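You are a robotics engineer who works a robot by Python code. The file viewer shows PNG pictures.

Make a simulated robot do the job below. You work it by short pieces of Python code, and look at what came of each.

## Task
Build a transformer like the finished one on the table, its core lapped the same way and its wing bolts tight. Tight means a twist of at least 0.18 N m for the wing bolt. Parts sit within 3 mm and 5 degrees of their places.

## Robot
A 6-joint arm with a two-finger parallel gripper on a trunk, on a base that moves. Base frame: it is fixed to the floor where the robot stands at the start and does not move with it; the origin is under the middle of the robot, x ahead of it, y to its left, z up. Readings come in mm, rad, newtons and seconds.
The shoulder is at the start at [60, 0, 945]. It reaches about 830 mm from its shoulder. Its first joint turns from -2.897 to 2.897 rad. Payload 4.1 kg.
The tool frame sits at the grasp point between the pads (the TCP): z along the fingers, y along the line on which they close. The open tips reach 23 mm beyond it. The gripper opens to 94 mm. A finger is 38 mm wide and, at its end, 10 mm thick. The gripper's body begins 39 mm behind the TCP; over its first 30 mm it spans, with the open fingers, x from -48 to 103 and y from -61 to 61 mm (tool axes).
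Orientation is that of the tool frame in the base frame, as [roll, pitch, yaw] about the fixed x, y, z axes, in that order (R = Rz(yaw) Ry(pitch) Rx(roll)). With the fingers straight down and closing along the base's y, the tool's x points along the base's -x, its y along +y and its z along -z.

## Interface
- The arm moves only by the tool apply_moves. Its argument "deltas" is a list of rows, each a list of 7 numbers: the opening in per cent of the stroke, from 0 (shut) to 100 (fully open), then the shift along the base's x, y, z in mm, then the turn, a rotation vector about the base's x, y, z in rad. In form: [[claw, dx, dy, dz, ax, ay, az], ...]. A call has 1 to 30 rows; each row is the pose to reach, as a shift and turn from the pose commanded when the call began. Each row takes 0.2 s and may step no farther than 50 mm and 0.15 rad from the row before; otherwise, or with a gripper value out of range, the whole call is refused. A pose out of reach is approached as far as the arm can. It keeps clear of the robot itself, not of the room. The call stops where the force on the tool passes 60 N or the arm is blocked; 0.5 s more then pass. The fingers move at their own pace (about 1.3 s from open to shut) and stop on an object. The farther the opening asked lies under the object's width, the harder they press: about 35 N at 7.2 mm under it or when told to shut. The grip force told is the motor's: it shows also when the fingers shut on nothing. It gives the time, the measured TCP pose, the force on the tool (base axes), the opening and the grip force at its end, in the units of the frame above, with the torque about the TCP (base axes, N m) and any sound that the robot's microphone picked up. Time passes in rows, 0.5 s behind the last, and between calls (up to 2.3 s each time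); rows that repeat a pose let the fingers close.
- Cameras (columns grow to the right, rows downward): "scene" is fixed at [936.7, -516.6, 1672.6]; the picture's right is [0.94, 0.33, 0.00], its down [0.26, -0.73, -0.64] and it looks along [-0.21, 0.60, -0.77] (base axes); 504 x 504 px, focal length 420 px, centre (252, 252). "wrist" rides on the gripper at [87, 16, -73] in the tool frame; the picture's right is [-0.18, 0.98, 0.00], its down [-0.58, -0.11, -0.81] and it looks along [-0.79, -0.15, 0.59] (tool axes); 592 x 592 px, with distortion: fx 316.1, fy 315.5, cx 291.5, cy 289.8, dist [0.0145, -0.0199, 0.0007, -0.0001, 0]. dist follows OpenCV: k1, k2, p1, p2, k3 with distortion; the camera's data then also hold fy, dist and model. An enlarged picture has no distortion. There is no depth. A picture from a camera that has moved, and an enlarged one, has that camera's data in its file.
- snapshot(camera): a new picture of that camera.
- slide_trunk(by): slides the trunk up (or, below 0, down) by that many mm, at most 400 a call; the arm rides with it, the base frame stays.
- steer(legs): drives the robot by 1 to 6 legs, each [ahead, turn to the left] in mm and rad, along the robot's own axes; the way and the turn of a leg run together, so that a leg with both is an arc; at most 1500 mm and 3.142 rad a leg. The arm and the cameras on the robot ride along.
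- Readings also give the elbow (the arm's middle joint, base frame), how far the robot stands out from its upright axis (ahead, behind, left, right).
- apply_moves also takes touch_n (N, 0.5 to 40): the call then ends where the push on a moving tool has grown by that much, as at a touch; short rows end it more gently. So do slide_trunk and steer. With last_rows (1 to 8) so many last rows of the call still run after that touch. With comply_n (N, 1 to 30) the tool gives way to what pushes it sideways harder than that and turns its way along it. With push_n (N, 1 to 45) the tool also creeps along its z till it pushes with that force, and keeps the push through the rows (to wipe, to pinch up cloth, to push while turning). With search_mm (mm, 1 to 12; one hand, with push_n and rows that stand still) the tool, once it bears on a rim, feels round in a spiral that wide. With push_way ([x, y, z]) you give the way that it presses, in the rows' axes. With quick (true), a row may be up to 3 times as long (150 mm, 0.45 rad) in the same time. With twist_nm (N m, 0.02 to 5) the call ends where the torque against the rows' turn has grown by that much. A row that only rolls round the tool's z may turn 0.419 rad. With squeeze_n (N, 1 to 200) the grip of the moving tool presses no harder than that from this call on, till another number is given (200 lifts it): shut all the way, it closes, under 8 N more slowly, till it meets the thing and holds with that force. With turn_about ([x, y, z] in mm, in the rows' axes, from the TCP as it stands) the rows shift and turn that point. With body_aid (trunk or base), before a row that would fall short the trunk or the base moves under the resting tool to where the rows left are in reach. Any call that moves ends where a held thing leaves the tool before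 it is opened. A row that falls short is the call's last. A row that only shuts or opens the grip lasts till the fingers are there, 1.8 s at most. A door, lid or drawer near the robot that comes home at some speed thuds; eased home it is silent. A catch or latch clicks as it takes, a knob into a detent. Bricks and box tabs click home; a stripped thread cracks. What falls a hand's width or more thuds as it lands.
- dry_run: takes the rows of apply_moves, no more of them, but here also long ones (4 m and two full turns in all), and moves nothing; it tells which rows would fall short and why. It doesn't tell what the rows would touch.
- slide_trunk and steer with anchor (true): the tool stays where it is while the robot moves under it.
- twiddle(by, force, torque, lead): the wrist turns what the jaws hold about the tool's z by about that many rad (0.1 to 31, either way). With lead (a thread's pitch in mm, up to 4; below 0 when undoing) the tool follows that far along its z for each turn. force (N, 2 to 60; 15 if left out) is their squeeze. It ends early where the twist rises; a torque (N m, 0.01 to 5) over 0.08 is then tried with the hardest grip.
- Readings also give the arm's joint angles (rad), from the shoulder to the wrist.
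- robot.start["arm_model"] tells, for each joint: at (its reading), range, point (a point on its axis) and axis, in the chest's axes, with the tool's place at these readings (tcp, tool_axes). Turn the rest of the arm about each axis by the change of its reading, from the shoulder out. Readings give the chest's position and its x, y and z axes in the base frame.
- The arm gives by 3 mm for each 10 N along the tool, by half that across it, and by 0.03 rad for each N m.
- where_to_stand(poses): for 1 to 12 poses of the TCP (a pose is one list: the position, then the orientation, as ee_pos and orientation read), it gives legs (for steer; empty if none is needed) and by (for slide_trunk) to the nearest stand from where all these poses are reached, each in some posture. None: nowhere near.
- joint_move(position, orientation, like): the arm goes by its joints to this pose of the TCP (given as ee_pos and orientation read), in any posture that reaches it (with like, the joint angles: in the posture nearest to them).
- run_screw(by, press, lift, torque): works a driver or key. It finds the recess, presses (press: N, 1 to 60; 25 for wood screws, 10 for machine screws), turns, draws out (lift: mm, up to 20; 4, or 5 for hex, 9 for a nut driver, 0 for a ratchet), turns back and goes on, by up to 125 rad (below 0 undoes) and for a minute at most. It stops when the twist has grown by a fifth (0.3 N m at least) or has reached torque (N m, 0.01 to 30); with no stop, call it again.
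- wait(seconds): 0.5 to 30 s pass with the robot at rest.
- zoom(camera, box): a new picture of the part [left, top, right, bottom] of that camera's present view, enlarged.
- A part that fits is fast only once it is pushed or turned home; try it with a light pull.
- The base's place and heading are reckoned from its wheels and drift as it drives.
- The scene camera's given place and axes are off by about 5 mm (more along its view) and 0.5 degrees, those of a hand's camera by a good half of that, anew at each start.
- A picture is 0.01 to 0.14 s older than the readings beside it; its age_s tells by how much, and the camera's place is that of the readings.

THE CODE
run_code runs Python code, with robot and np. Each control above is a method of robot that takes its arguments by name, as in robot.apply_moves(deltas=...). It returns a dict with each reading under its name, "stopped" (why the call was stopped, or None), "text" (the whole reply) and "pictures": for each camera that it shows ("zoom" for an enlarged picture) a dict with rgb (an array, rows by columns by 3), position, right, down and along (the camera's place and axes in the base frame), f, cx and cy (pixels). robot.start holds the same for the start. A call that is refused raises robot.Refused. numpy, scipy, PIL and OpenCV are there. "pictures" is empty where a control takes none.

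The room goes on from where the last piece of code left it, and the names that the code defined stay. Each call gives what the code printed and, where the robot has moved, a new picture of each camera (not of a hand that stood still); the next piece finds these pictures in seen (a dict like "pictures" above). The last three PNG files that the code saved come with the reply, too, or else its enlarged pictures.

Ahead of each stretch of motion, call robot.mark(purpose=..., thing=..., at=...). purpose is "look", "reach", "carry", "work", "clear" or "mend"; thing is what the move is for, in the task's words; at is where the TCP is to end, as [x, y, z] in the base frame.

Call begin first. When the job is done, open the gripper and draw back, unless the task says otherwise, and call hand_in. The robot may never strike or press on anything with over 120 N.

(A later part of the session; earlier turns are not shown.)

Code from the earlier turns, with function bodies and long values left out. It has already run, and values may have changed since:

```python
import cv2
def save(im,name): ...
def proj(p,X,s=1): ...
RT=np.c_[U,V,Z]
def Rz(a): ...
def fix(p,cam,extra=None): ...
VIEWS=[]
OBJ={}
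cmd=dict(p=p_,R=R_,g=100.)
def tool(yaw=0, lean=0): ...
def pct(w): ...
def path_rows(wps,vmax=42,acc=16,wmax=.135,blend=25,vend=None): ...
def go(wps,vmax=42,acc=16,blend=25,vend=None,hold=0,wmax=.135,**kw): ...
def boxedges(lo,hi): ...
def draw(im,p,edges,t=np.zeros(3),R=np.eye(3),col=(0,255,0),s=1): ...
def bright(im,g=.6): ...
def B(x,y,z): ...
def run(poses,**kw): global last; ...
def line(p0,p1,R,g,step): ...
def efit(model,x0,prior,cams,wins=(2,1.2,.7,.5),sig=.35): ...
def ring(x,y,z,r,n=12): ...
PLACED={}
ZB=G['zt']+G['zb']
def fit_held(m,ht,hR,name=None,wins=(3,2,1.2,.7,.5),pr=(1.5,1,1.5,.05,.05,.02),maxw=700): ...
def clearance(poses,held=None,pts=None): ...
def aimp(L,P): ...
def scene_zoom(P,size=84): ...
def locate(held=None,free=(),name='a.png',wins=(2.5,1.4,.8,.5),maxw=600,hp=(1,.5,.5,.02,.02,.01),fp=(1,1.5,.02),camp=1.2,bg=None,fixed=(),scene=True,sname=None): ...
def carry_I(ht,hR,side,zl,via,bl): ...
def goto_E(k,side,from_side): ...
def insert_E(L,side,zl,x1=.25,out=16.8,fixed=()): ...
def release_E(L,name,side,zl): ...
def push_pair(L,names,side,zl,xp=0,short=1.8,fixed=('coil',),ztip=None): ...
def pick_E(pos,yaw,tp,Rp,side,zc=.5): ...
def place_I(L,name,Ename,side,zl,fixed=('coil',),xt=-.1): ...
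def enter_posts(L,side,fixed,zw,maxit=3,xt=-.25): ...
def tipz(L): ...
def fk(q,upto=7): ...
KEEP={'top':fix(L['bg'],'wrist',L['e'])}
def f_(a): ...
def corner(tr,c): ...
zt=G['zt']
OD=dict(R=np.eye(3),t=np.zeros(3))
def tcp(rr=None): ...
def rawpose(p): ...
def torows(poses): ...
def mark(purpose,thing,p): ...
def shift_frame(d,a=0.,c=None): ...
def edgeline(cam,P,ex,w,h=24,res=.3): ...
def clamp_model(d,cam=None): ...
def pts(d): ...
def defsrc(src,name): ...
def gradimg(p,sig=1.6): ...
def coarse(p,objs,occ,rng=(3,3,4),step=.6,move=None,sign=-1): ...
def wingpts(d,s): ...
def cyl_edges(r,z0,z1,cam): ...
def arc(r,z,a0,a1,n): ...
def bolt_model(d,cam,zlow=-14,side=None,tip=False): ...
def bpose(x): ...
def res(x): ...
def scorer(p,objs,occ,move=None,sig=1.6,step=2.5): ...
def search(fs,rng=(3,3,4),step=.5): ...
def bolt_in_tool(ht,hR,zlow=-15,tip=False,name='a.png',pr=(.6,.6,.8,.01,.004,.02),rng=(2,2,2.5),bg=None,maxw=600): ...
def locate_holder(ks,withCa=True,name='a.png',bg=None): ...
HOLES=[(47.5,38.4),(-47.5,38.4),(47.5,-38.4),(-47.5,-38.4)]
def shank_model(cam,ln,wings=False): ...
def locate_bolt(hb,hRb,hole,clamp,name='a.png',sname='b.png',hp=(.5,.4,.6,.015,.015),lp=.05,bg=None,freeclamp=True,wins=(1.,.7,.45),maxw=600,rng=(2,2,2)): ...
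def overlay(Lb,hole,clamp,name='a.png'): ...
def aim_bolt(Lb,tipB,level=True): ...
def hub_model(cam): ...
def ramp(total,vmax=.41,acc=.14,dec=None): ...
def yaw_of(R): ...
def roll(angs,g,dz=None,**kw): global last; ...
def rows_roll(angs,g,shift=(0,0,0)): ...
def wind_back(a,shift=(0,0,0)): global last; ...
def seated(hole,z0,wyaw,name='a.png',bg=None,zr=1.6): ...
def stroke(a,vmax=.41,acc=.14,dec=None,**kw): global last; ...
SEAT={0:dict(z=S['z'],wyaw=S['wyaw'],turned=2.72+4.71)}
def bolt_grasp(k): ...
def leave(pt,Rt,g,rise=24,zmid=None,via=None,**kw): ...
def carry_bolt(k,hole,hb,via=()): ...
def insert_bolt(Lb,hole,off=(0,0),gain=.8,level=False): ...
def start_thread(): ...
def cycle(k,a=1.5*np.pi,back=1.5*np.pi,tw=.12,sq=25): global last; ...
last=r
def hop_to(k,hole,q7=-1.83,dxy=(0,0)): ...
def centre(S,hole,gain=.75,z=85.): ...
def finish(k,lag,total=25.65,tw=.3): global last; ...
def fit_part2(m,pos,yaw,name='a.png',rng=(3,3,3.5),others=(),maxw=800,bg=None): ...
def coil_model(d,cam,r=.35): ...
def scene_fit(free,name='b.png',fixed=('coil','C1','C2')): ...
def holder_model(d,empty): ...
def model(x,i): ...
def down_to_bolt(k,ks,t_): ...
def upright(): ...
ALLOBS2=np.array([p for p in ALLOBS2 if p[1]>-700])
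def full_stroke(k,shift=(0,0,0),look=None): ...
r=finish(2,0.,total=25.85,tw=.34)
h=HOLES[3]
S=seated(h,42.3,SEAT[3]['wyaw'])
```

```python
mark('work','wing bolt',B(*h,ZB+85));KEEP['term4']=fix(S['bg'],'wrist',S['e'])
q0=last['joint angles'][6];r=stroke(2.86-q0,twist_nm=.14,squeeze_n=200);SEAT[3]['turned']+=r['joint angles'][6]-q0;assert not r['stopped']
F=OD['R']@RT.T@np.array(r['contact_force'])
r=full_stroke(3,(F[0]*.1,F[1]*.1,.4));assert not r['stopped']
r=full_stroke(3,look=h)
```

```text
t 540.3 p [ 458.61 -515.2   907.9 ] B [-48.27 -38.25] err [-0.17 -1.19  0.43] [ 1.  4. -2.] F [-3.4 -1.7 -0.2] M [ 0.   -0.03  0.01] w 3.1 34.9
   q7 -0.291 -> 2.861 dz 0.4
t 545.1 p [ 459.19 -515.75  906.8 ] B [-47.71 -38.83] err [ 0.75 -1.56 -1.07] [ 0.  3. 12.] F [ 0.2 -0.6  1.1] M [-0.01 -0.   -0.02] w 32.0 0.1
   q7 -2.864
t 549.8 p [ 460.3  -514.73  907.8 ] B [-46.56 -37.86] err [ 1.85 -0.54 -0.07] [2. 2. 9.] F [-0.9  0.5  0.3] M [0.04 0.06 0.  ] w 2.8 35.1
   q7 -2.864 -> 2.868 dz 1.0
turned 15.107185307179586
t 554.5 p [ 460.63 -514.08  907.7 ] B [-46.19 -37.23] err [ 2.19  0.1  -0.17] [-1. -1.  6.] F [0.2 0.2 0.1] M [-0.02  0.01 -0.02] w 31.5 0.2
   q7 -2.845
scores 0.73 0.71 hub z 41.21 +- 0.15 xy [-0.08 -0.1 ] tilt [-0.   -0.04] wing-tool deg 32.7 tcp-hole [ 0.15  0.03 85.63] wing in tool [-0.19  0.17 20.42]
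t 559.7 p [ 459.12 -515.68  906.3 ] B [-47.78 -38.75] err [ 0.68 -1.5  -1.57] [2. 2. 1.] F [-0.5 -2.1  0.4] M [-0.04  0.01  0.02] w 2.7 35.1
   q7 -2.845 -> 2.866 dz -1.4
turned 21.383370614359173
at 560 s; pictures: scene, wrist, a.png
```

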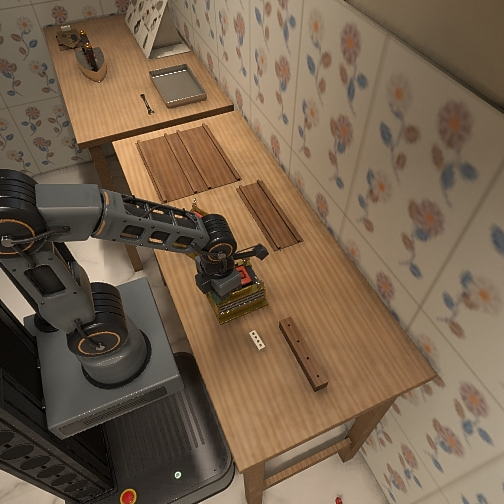

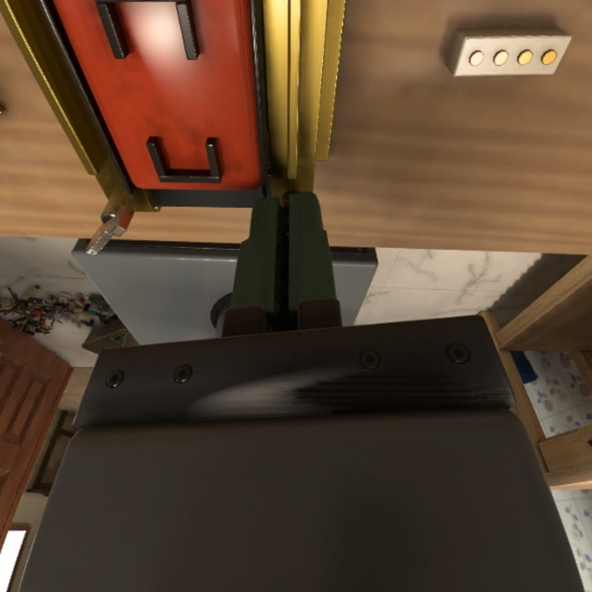

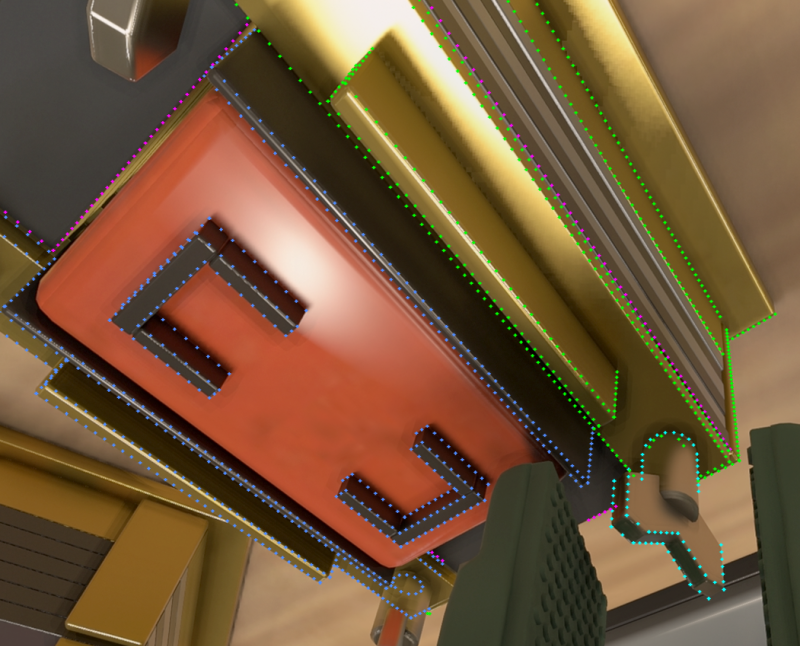

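```python
back=last['joint angles'][6]+2.85;r=wind_back(back)
r=finish(3,2*np.pi-back,total=25.85,tw=.36)
```

```text
t 564.9 p [ 459.14 -513.77  906.3 ] B [-47.67 -36.85] err [ 0.7   0.41 -1.57] [-1.  3.  7.] F [-0.3 -0.8  0.2] M [-0.01  0.04  0.  ] w 32.0 0.0
   q7 -2.848
28 [0.1  0.22 0.32 0.34 0.34 0.33 0.25 0.19 0.15 0.14 0.13 0.12 0.12 0.11 0.1  0.1  0.09 0.09 0.08 0.08 0.07 0.07 0.07 0.06 0.06 0.06 0.05 0.05]
t 572.1 p [ 459.03 -515.04  906.3 ] B [-47.84 -38.12] err [ 0.59 -0.86 -1.57] [-7. -1. 13.] F [0.3 0.4 0.6] M [-0.01  0.06  0.08] w 2.6 35.1
turned 25.847555921538756 q7 1.049
at 572 s; pictures: scene, wrist
```

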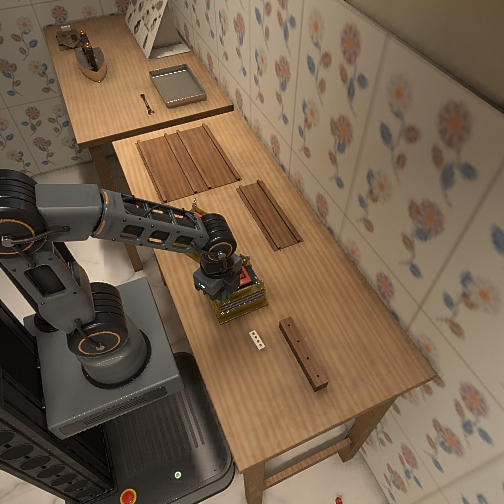

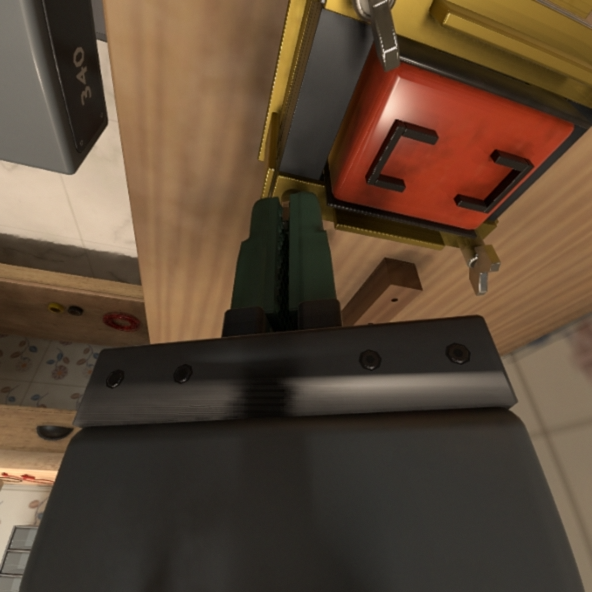

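```python
print([l for l in r['text'].split('\n') if 'sound' in l or 'crack' in l])
q0=last['joint angles'][6]
r=roll(np.cumsum([.05,.08,.09,.09,.09,.08,.08,.07,.07,.06,.06,.05,.05]),0.,twist_nm=.28);SEAT[3]['turned']+=r['joint angles'][6]-q0;print(SEAT[3])
```

```text
[]
t 576.6 p [ 458.96 -514.97  906.3 ] B [-47.91 -38.04] err [ 0.52 -0.79 -1.57] [-4.  2. 10.] F [-0.9 -0.5 -0.1] M [ 0.08  0.02 -0.12] w 2.6 34.9
    ['stopped in row 10: the torque grew by the amount asked; the commanded pose is now the measured one']
   q7 1.049 -> 1.735 dz 0.0
{'turned': 26.533555921538756, 'wyaw': np.float64(-2.8755840758169806), 'z': 42.4}
at 577 s; pictures: scene, wrist
```

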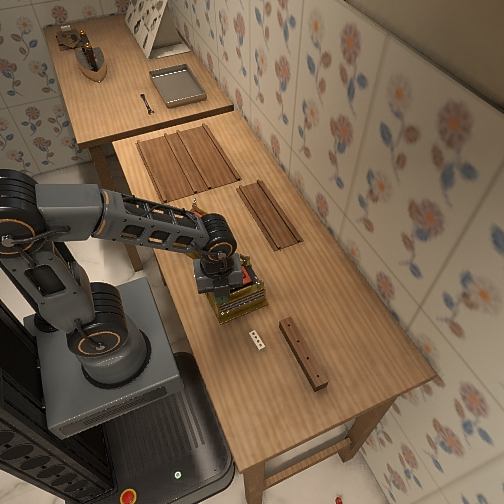

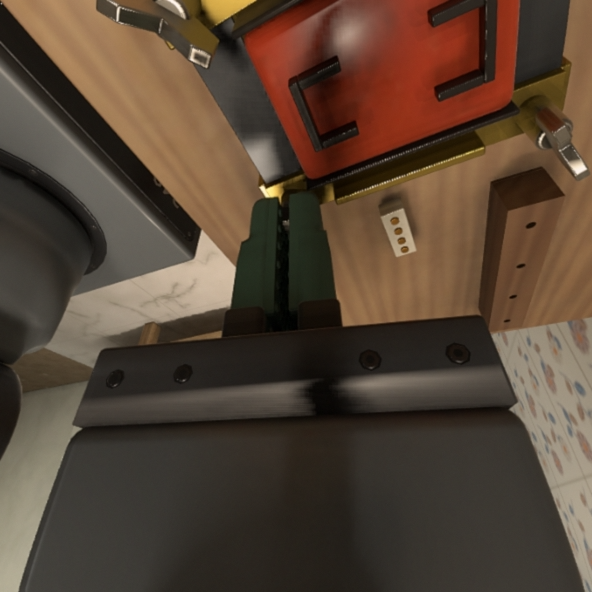

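```python
p_,R_=tcp();cmd.update(p=p_,R=R_)
r=roll(np.array([.025,.05,.075,.1]),0.)
```

```text
t 578.2 p [ 458.96 -514.97  906.3 ] B [-47.91 -38.04] err [0. 0. 0.] [ 0.  0. 10.] F [-0.1 -0.2  3.9] M [-0.15  0.07  0.17] w 2.6 35.5
   q7 1.735 -> 1.824 dz 0.0
at 578 s; pictures: scene, wrist
```

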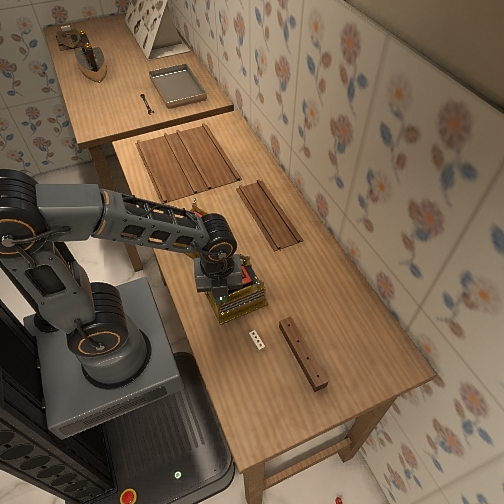

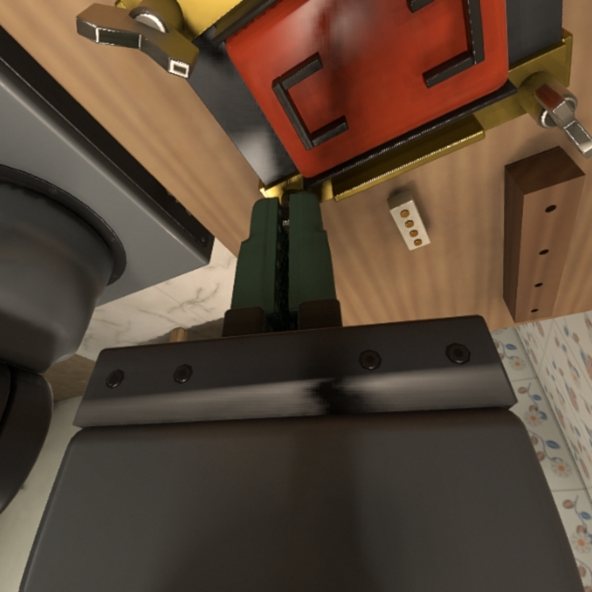

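```python
q0=last['joint angles'][6]
r=roll(np.arange(1,16)*.02,0.,twist_nm=.14);print(r['stopped'],r['torque'])
```

```text
t 579.1 p [ 458.96 -514.97  906.3 ] B [-47.91 -38.04] err [0. 0. 0.] [1. 1. 9.] F [-0.9  0.5  0.2] M [-0.09  0.02 -0.01] w 2.6 34.5
    ['stopped in row 2: the torque grew by the amount asked; the commanded pose is now the measured one']
   q7 1.824 -> 1.84 dz 0.0
stopped in row 2: the torque grew by the amount asked; the commanded pose is now the measured one [-0.08, -0.05, -0.01]
at 579 s; pictures: scene, wrist
```

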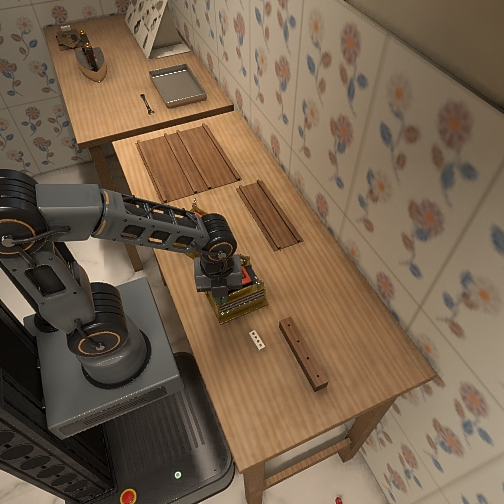

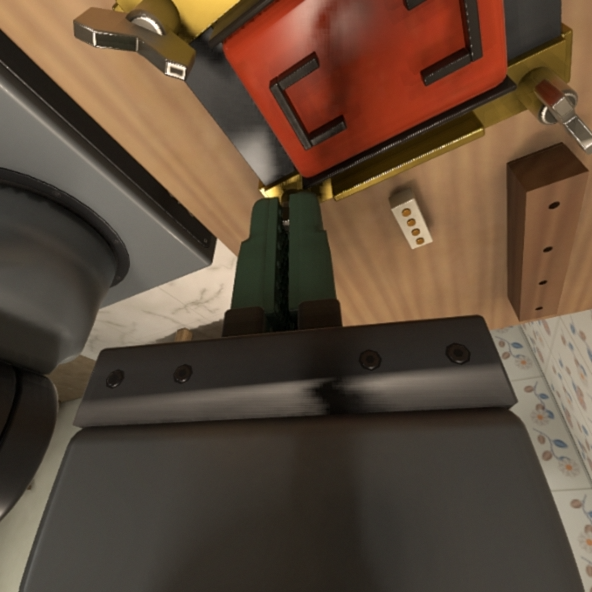

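```python
p_,R_=tcp();cmd.update(p=p_,R=R_);SEAT[3]['torque']=.3
def crop(p,P,half=34,size=420):
    q=proj(p,P)[0];s=half*p['f']/((P-p['position'])@p['along']);M=np.array([[size/2/s,0,size/2-q[0]*size/2/s],[0,size/2/s,size/2-q[1]*size/2/s]])
    return cv2.warpAffine(bright(p['rgb'],.85),M,(size,size),flags=cv2.INTER_CUBIC)
TP=np.array([510,-605,zt+7.])
L=locate(fixed=['coil','C1','C2'],name=None);KEEP['term5']=fix(L['bg'],'wrist',L['e'])
vs=[KEEP[k] for k in('term','term3','term4','term5')]+[KEEP['sz']['T']]
MP=B(-10,204,ZB+62)
ims=[crop(p,TP) for p in vs]+[crop(KEEP['term2'],MP)]
save(np.vstack([np.hstack(ims[:3]),np.hstack(ims[3:])]),'a.png')
z=scene_zoom(MP,60);save(cv2.resize(bright(z['rgb'],.85),None,fx=1.5,fy=1.5,interpolation=cv2.INTER_CUBIC),'b.png')
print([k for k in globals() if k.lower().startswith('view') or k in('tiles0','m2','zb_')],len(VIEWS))
```

```text
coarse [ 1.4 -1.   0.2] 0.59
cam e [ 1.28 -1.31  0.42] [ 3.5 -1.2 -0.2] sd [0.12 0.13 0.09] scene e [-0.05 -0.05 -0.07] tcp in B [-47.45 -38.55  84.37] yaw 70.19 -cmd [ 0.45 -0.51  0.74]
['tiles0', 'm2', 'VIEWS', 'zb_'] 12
at 579 s; pictures: a.png, b.png
```

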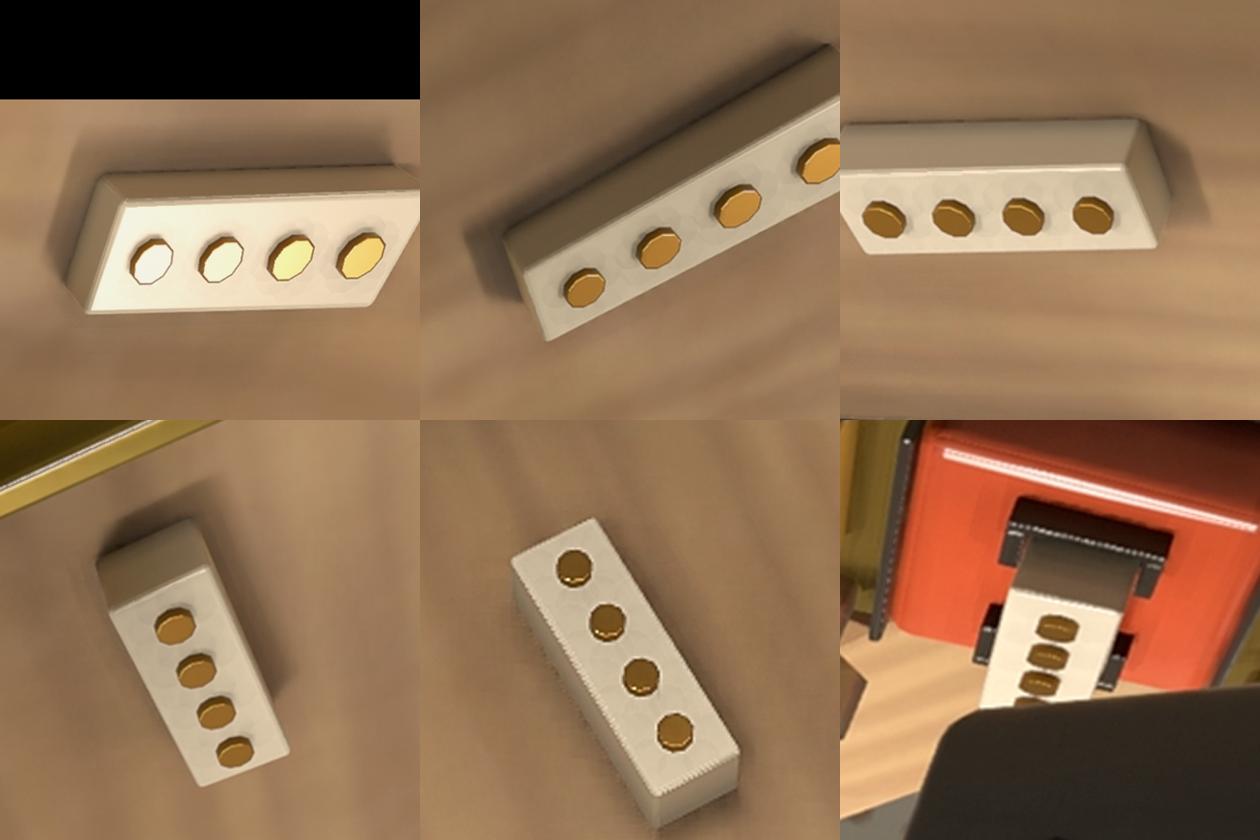

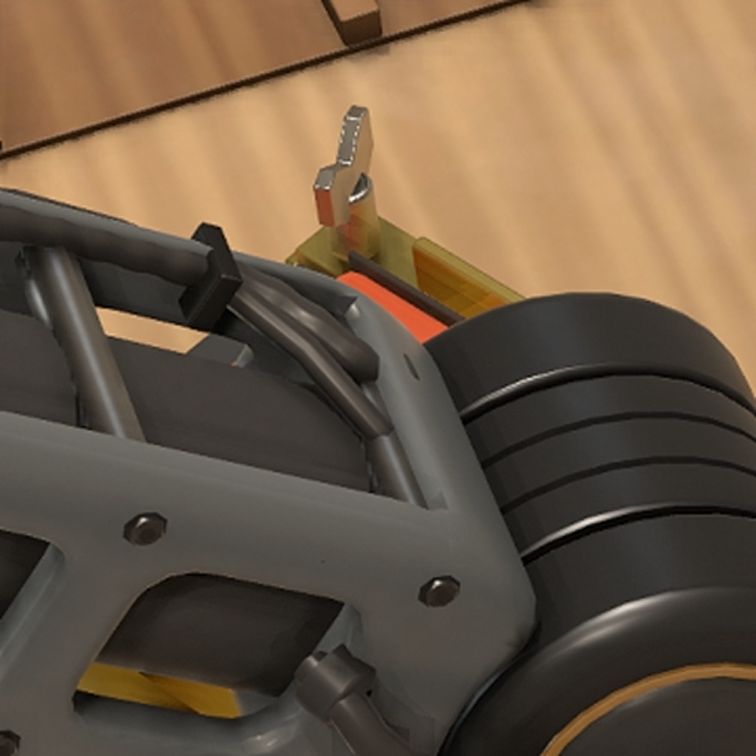

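```python
def term_model(d,cam=None):
    hl,hw_,hz,sp,sr,sh=d;b=([-hl,-hw_,0],[hl,hw_,hz])
    ed=boxedges(*b)
    for i in(-1.5,-.5,.5,1.5): ed+=ring(i*sp,0,hz+sh,sr,8)
    return ed,[b]
T0=np.array([23.5,7.5,14,10.,2.8,1.]);tp0=np.array([510,-613,zt]);ty0=np.radians(95)
best=None
for dy in np.radians([-6,-3,0,3,6]):
    fs=[scorer(p,[term_model(T0)+(tp0,Rz(ty0+dy))],[],step=2.) for p in vs];s,sc_=search(fs,(5,6,0),.6)
    if best is None or sc_>best[0]: best=(sc_,s,dy)
print(best);tp0=tp0+best[1];ty0+=best[2]
def model(x,i): return [term_model(T0+x[:6])+(tp0+[x[6],x[7],0]+(x[9+3*i:12+3*i] if i<4 else 0),Rz(ty0+x[8]))],[],vs[i]
x,sd,D=efit(model,np.zeros(21),np.r_[1,1,1.5,.3,.3,.5,1,1,.03,np.full(12,.3)],5,(2,1.4,1,.7,.5))
T1=T0+x[:6];tp1=tp0+[x[6],x[7],0];ty1=ty0+x[8];print(T1,tp1,np.degrees(ty1),x[9:].reshape(4,3))
ims=[]
for i,p in enumerate(vs):
    q=dict(p);q['rgb']=p['rgb'].copy();o=model(x,i)[0][0];draw(q['rgb'],p,o[0],o[2],o[3]);ims.append(crop(q,tp1+[0,0,7],30))
save(np.vstack([np.hstack(ims[:3]),np.hstack(ims[3:]+[ims[0]*0])]),'a.png')
```

```text
(np.float64(2.8665282088207764), array([-3.4,  1.4,  0. ]), np.float64(0.0))
[23.78  7.82 12.23 11.02  2.92  2.21] [ 506.36 -611.48  799.55] 96.0780023309975 [[-0.23 -0.84  0.66]
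 [ 0.18 -0.61  0.42]
 [ 0.34 -0.25  0.2 ]
 [ 0.47 -0.19  0.02]]
at 579 s; pictures: a.png
```

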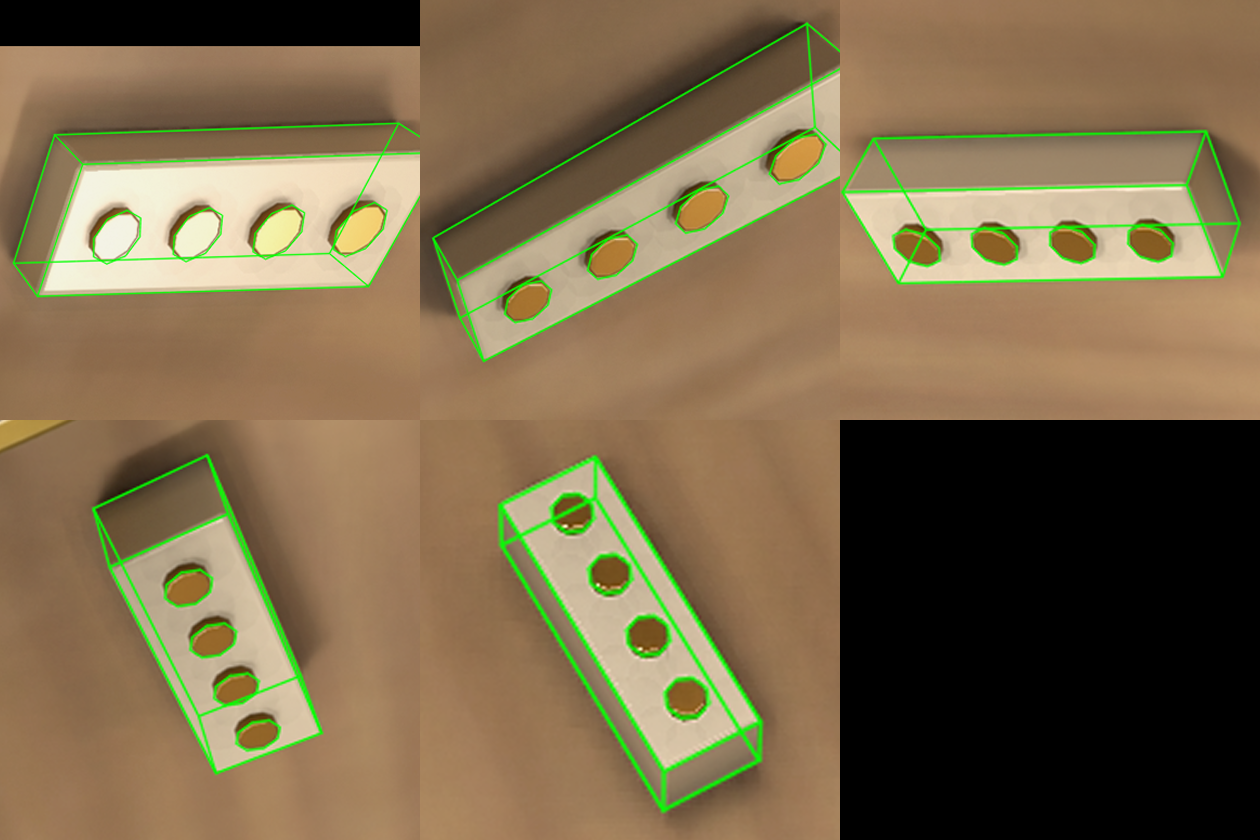

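```python
TM=term_model(T1)
OB4=np.vstack([ALLOBS2,[B(s*47.5+a,q*38.4+b,ZB+z) for s in(-1,1) for q in(-1,1) for a in range(-12,13,3) for b in range(-12,13,3) if a*a+b*b<170 for z in(58,70)],[(u_,v_,829.) for u_ in(570,585,600) for v_ in range(-770,-594,5)],[B(a,-48,ZB+z) for a in range(-62,63,4) for z in(0,20,40)]])
p0=cmd['p'].copy();R0=cmd['R'];mark('clear','wing bolt',p0+[0,0,24]);run([(p0,R0,pct(18))])
Rt=tool(ty1-np.pi/2-.008);grasp=tp1+[0,0,6.6+23.9];hov=grasp+[0,0,26];mark('reach','terminal block',grasp)
wps=[(p0+[0,0,26],R0,pct(18)),(p0*.35+hov*.65+[0,-10,48],tool(-.45),pct(60)),(hov+[0,0,22],Rt,pct(60)),(hov,Rt,pct(60))]
ps=path_rows(wps,blend=[10,25,10],vend=9,wmax=.148);print(len(ps),clearance(ps[3:],pts=OB4),clearance([(grasp,Rt,pct(60))],pts=OB4))
assert clearance(ps[3:],pts=OB4)[0]>8
go(wps,blend=[10,25,10],vend=9,wmax=.148)
cp,cy,tp,Rp=fit_part2(TM,tp1,ty1)
```

```text
t 579.8 p [ 458.89 -514.91  906.2 ] B [-47.98 -37.97] err [-0.07  0.07 -0.1 ] [ 1. -0.  3.] F [ 0.5 -0.5  0.6] M [ 0.   -0.03 -0.05] w 17.6 0.1
    ['mean force: [0.1, -0.05, 0.24]']
18 (np.float64(18.4), 'f-', 1) (np.float64(23.7), 'body', 0)
t 583.8 p [ 505.6  -611.45  856.1 ] B [  -6.2  -136.76] err [-0.75  0.02  0.05] [1. 5. 3.] F [0.4 0.3 0.5] M [-0.    0.01  0.03] w 59.8 0.1
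part shift [-0.42  0.57  0.08] [ 0.04 -0.08 -0.06] sd [0.15 0.04 0.19] score 0.73 in tool [-0.49  0.49 56.15]
at 584 s; pictures: scene, wrist, a.png
```

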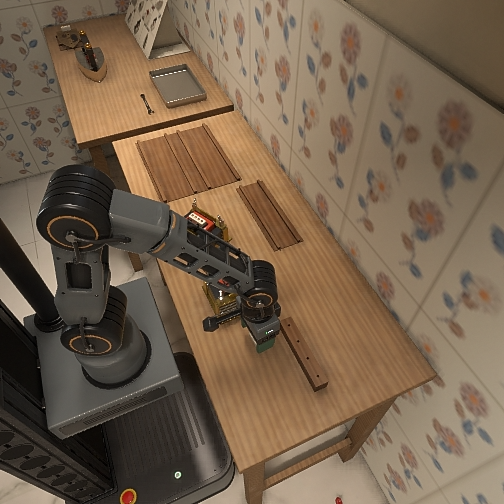

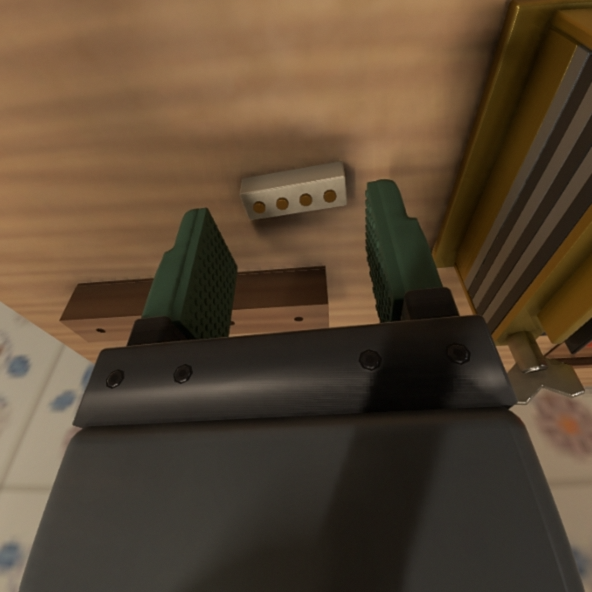

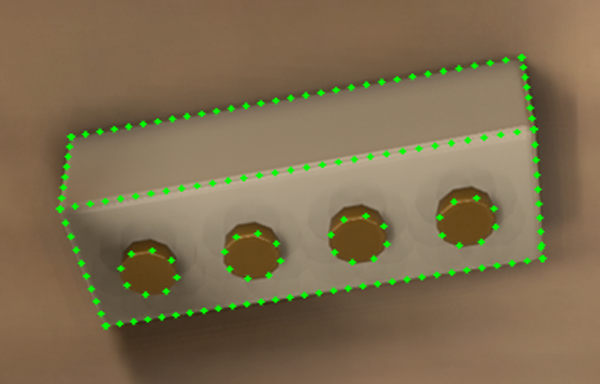

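```python
d=Rp.T@(cp-tp)-[0,0,30.3];pg=cmd['p']+Rp@(d*[.6,.7,1])
go([(pg+[0,0,10],Rt,pct(57)),(pg,Rt,pct(57))],vmax=14,acc=8,blend=3,vend=4)
p3,y3,tp,Rp=fit_part2(TM,cp,cy)
ht=Rp.T@(p3-tp);hR=Rp.T@Rz(y3)
assert abs(ht[1])<2 and 29.6<ht[2]<31.6 and abs(ht[0])<2.5
ht[1]=0
run([(cmd['p'],cmd['R'],0.)])
ht,hR=fit_held(TM,ht,hR,'b.png',wins=(1.2,.8,.5),pr=(.7,.5,.7,.01,.02,.015));print(ht)
```

```text
t 585.2 p [ 506.3  -611.01  830.3 ] B [  -5.48 -136.35] err [-0.21  0.01  0.1 ] [1. 5. 3.] F [ 0.3 -0.1  0.2] M [ 0.    0.   -0.01] w 56.6 0.0
part shift [-0.36  0.6   0.76] [ 0.11 -0.07 -0.1 ] sd [0.15 0.04 0.15] score 0.72 in tool [ 0.3   0.65 29.92]
t 586.5 p [ 506.3  -610.87  830.6 ] B [  -5.48 -136.21] err [-0.21  0.15  0.4 ] [-1. -1.  4.] F [-0.4  0.1  0.5] M [ 0.   -0.01  0.03] w 46.9 34.8
    ['mean force: [0.07, -0.08, -0.29]']
in hand shift [-0.86 -0.06  0.2 ] deg [-0.14 -0.19 -0.09] sd [0.24 0.13 0.24] [0.35 0.44 0.43] world deg [-0.48  0.   96.15]
[-0.56 -0.06 30.12]
at 587 s; pictures: scene, wrist, a.png, b.png
```

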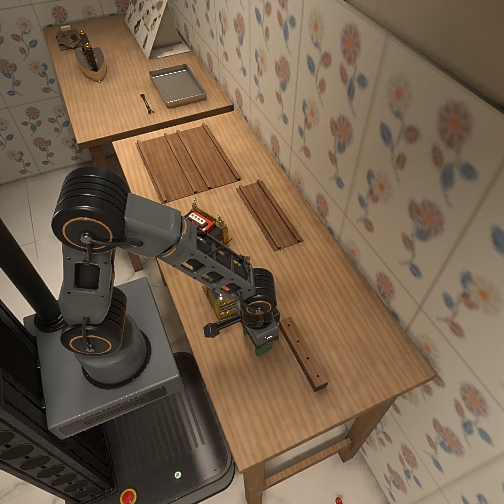

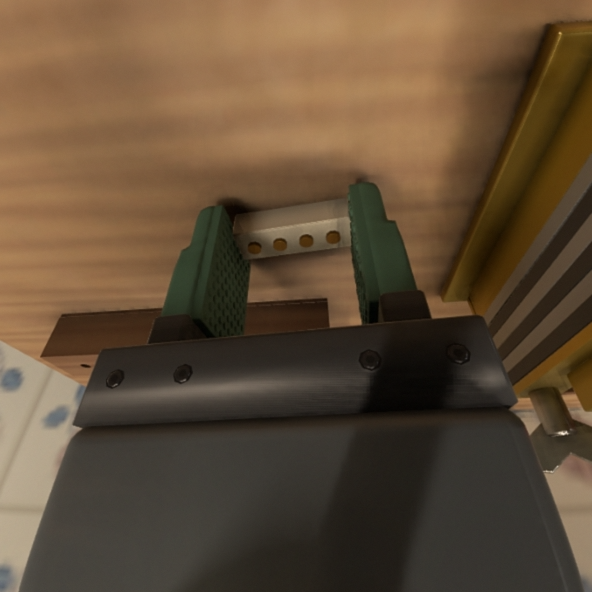

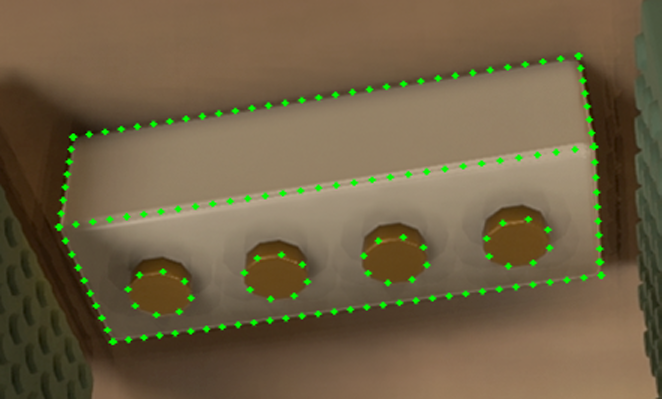

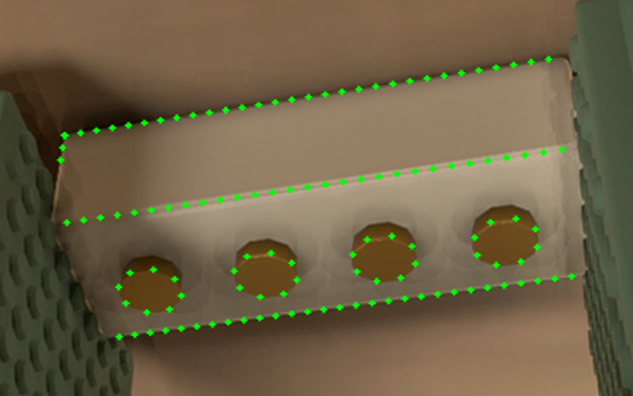

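```python
ht=np.array([-.3,-.03,30.05]);cx_,cy_,_,cyaw=PLACED['coil'][1:]
Rw=Rz(OBJ['B'][2]+cyaw)@hR.T;Rw=tool(yaw_of(Rw)-.004);print(np.degrees(yaw_of(Rw)));assert abs(np.degrees(yaw_of(Rw))+87)<3
fin=B(cx_,cy_,ZB+54)-Rw@ht;hov=fin+[-.6,.6,9.5];mark('carry','terminal block',fin)
p0=cmd['p'].copy();R0=cmd['R']
wps=[(p0+[0,0,55],R0,0.),(np.array([p0[0],p0[1]+35,938.]),tool(-.55),0.),(hov+[0,-6,22],Rw,0.),(hov,Rw,0.)]
ps=path_rows(wps,blend=[25,35,12],vend=6,wmax=.148);print(len(ps),clearance(ps[:-3],held=(TM,ht,hR),pts=OB4),clearance([(fin,Rw,pct(54))],pts=np.array([p for p in OB4 if p[2]>ZB+62])))
assert clearance(ps[:-3],held=(TM,ht,hR),pts=OB4)[0]>6
go(wps,blend=[25,35,12],vend=6,wmax=.148)
L=locate(held=(TM,ht,hR),fixed=['coil','C1','C2'],hp=(.4,.15,.3,.005,.005,.005),rotp=.004,maxw=900,sname='b.png');print(cx_,cy_,np.degrees(cyaw))
```

```text
-88.06169092751652
18 (np.float64(18.1), 'part', 11) (np.float64(7.7), 'f+', 0)
t 590.6 p [ 504.81 -473.96  916.7 ] B [-0.05  0.6 ] err [-0.27 -0.4   0.48] [-0.  3.  4.] F [ 0.2  0.2 -0.8] M [-0.05 -0.02 -0.02] w 46.9 34.8
coarse [ 0.  -0.6  0.4] 0.59
cam e [ 0.18 -1.26  0.57] [ 4.6  0.9 -0.2] sd [0.15 0.11 0.07] scene e [-0.08 -0.19 -0.03] tcp in B [ 0.43 -0.07 95.05] yaw 89.28 -cmd [ 0.19 -1.06  1.5 ]
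held in B [ 0.22 -0.63 64.86] deg [ 0.19  0.06 -0.2 ] | slip [-0.41 -0.11  0.14] [ 0.37 -0.08  0.03]
0.770411190131525 0.05999197487723585 -0.24388144859117275
at 591 s; pictures: scene, wrist, a.png, b.png
```

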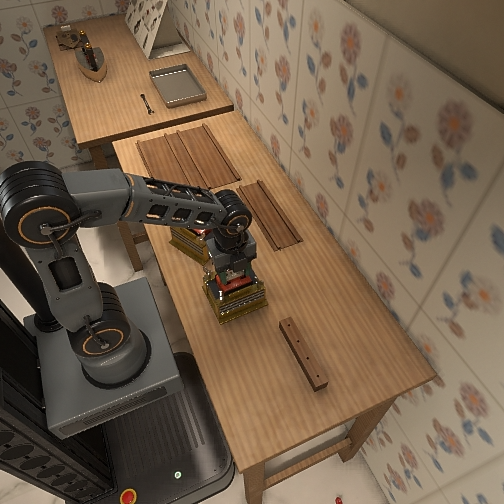

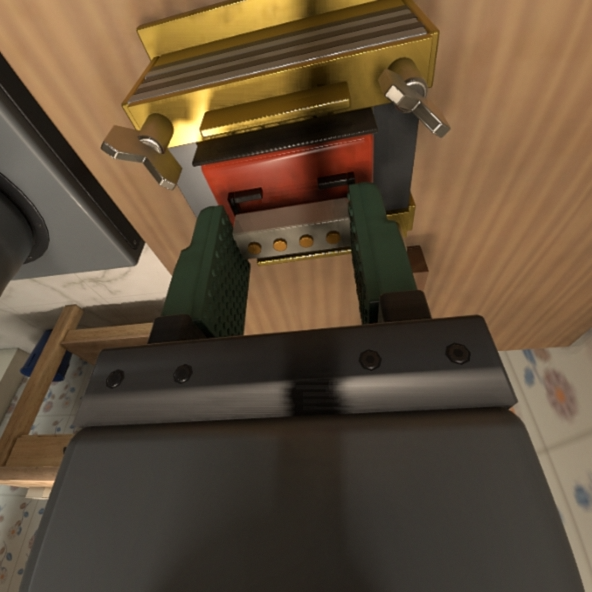

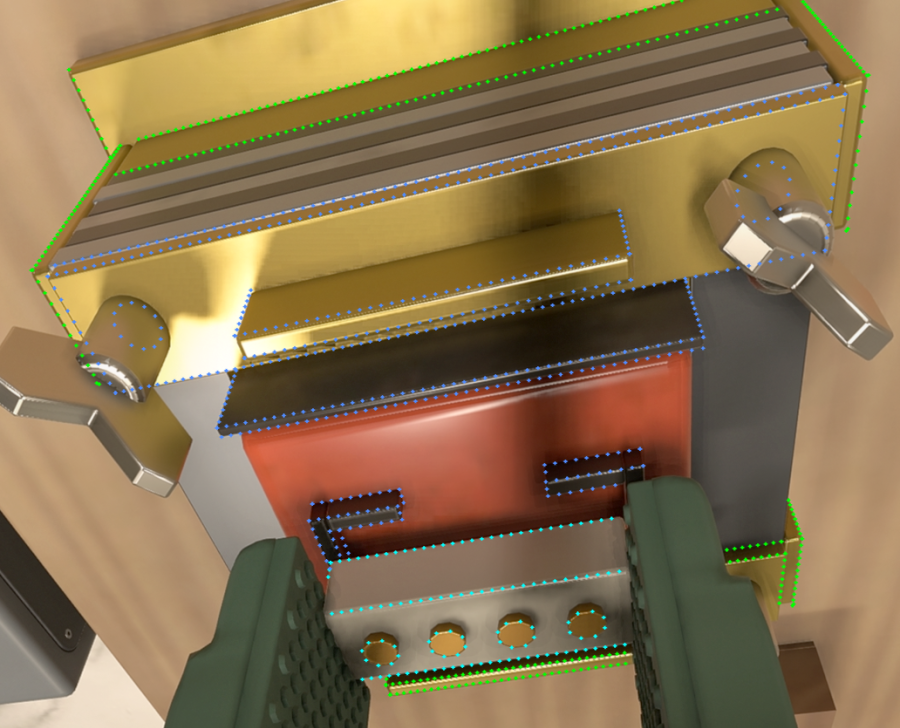

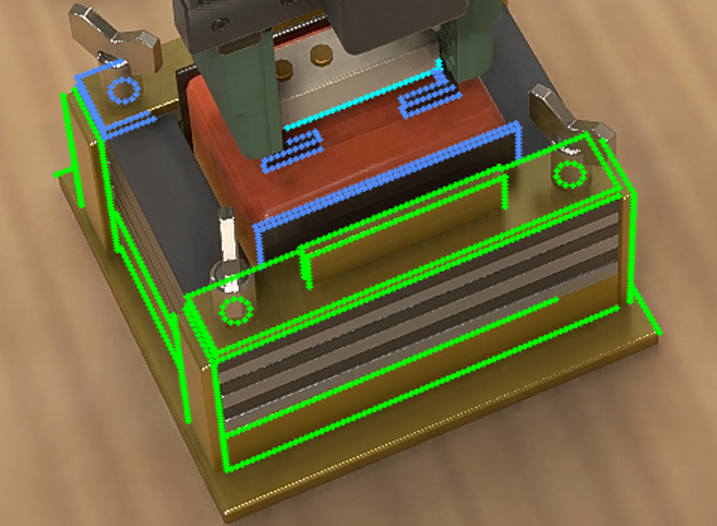

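```python
ht,hR=L['ht'],L['hR']
b=aimp(L,(cx_,cy_,60.2))
run(line(cmd['p'].copy(),b,cmd['R'],0.,2.4),touch_n=4)
L=locate(held=(TM,ht,hR),fixed=['coil','C2'],hp=(.3,.1,.25,.003,.003,.004),rotp=.004,maxw=900,sname='b.png')
```

```text
t 591.5 p [ 506.44 -474.27  912.9 ] B [1.57 0.21] err [ 0.85 -1.42  1.33] [1. 1. 6.] F [-1.1  0.5 -0.1] M [ 0.04 -0.03  0.03] w 46.9 35.1
coarse [0.4 0.2 1.2] 0.69
cam e [ 0.68 -0.59  1.38] [5.8 1.6 0.7] sd [0.16 0.11 0.08] scene e [-0.09 -0.17 -0.01] tcp in B [ 1.07  0.78 90.16] yaw 89.3 -cmd [ 0.28 -0.9   1.27]
held in B [ 0.86  0.29 60.01] deg [ 0.29  0.04 -0.19] | slip [ 0.06  0.01 -0.04] [ 0.09 -0.02 -0.01]
at 591 s; pictures: scene, wrist, a.png, b.png
```

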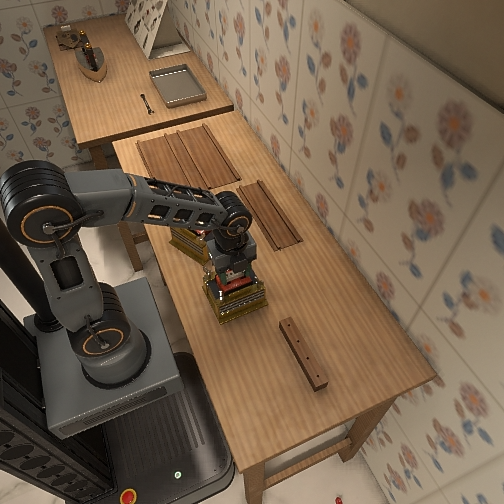

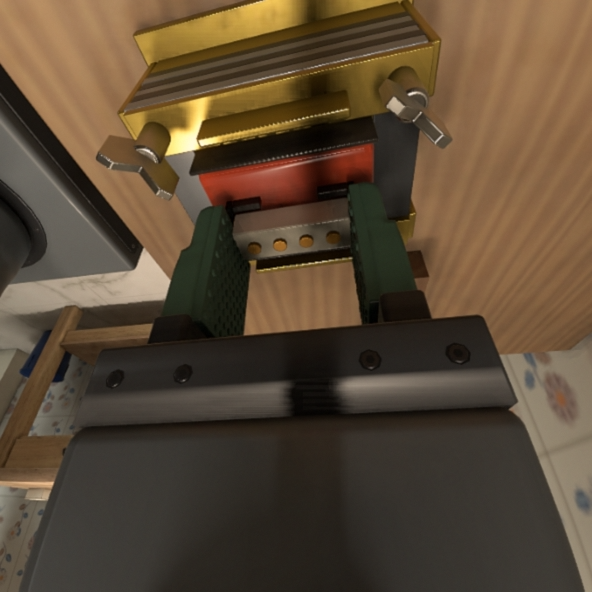

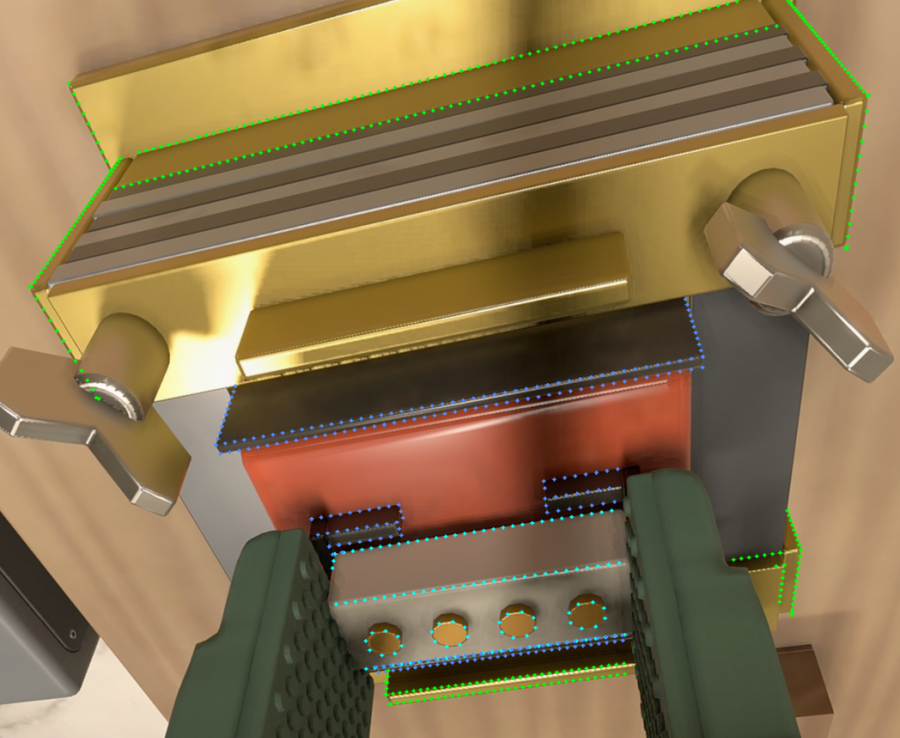

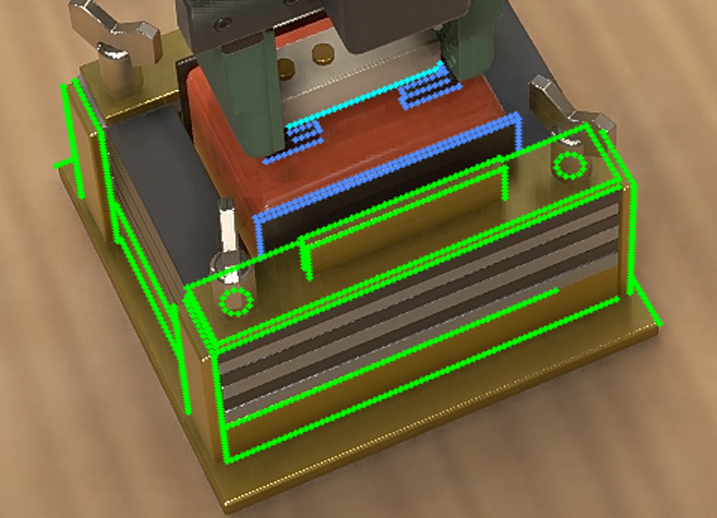

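```python
ht,hR=L['ht'],L['hR']
a=aimp(L,(cx_+.05,cy_+.05,57.5));b=aimp(L,(cx_+.05,cy_+.05,50.5));p0=cmd['p'].copy()
r=run(line(p0,a,cmd['R'],0.,1.3)+line(a,b,cmd['R'],0.,1.2),touch_n=9);print(r['text'][-260:])
L=locate(held=(TM,ht,hR),fixed=['coil','C2'],hp=(.3,.1,.4,.005,.005,.004),rotp=.004,maxw=900,sname='b.png')
```

```text
t 593.5 p [ 505.21 -473.39  908.1 ] B [0.39 1.16] err [-0.34 -0.36  0.  ] [1. 1. 6.] F [0.1 0.3 1.5] M [-0.03 -0.03  0.01] w 46.9 35.3
    ['heard: snap', 'stopped in row 8: the force on the tool changed by as much as was asked; the commanded pose now lies on the ro']
[445.5, -272.8, 945.0]
chest axes: [[0.7144, 0.6998, 0.0], [-0.6998, 0.7144, 0.0], [0.0, 0.0, 1.0]]
heard: snap
stopped in row 8: the force on the tool changed by as much as was asked; the commanded pose now lies on the row's line, as far along as the tool got
coarse [0.4 0.  1.2] 0.69
cam e [ 0.4  -0.71  1.5 ] [ 4.8 -0.1 -0.8] sd [0.16 0.11 0.08] scene e [-0.1  -0.2  -0.03] tcp in B [ 0.83  0.58 85.58] yaw 89.23 -cmd [ 0.08 -0.92  0.15]
held in B [ 0.71  0.14 55.47] deg [ 0.46 -0.12 -0.19] | slip [ 0.07 -0.   -0.05] [0.2  0.01 0.06]
at 594 s; pictures: scene, wrist, a.png, b.png
```

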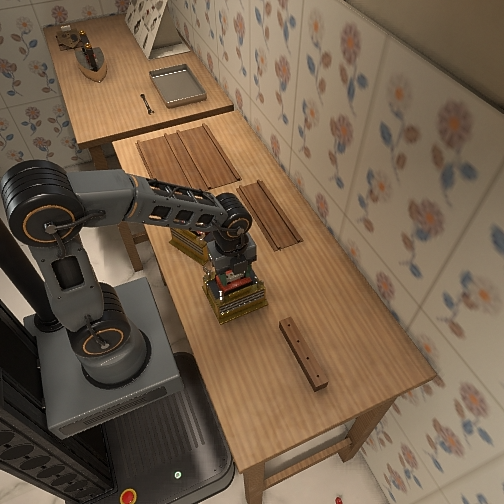

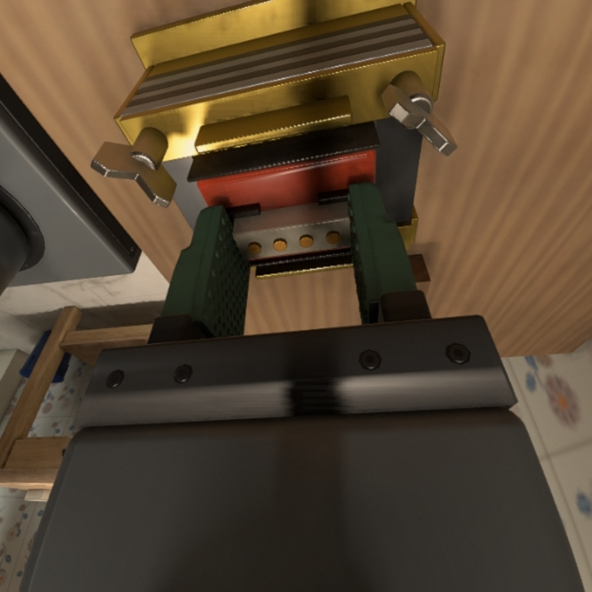

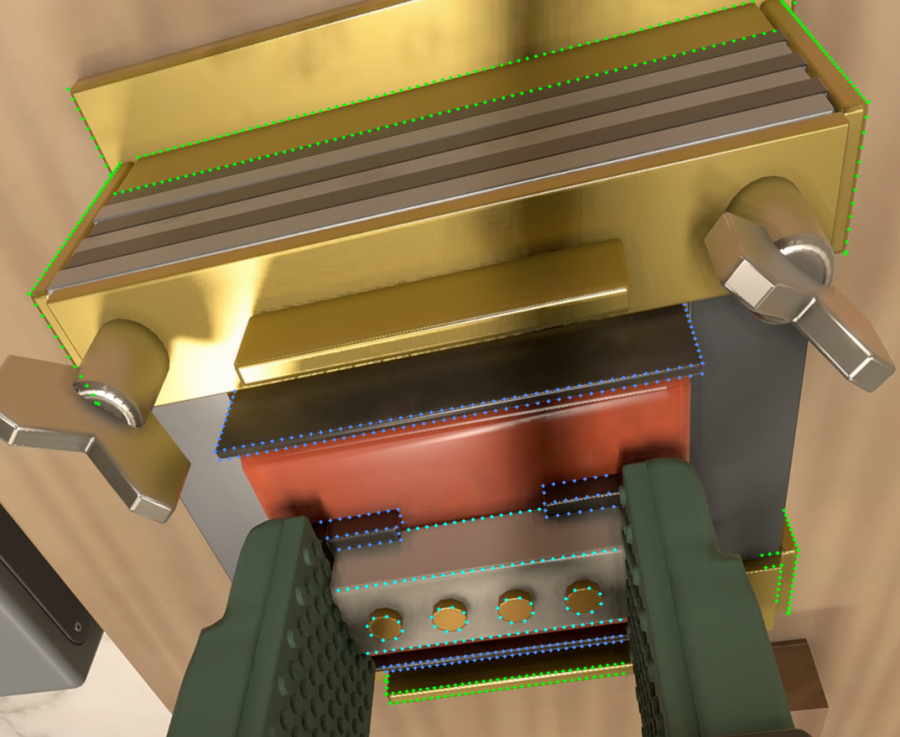

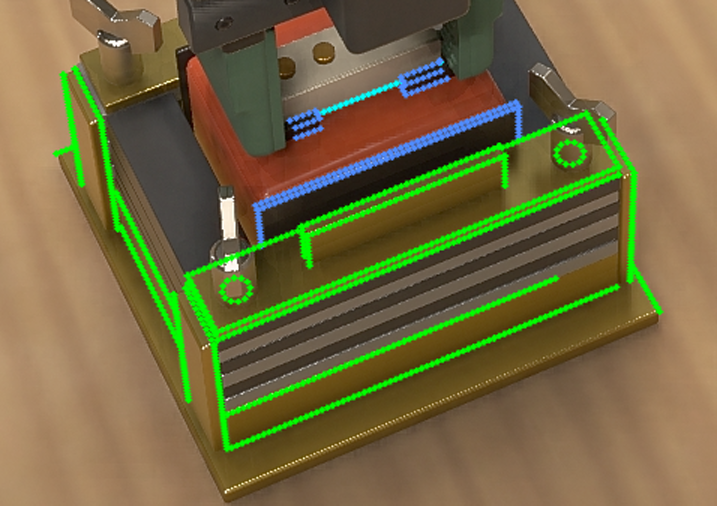

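```python
mark('work','terminal block',cmd['p']+[0,0,2])
p0=cmd['p'].copy()
r=run([(p0+[0,0,1.],cmd['R'],0.),(p0+[0,0,2.],cmd['R'],0.),(p0+[0,0,2.],cmd['R'],0.),(p0+[0,0,2.],cmd['R'],0.)],touch_n=6)
L=locate(held=(TM,ht,hR),fixed=['coil','C2'],hp=(.3,.1,.6,.005,.005,.004),rotp=.004,maxw=700)
```

```text
t 594.5 p [ 505.21 -473.39  908.1 ] B [0.39 1.16] err [-0.34 -0.36 -2.  ] [1. 1. 6.] F [ 0.7  0.3 -5.3] M [ 0.01 -0.02  0.01] w 46.9 34.7
    ['mean force: [0.25, 0.37, -5.84]']
coarse [0.2 0.  1.4] 0.69
cam e [ 0.34 -0.78  1.52] [ 4.8 -0.3 -0.5] sd [0.16 0.11 0.08] scene e [-0.12 -0.2  -0.04] tcp in B [ 0.83  0.58 85.6 ] yaw 89.25 -cmd [ 0.08 -0.91 -1.82]
held in B [ 0.7   0.13 55.48] deg [ 0.47 -0.07 -0.16] | slip [ 0.05 -0.   -0.03] [0.21 0.03 0.09]
at 594 s; pictures: scene, wrist, a.png
```

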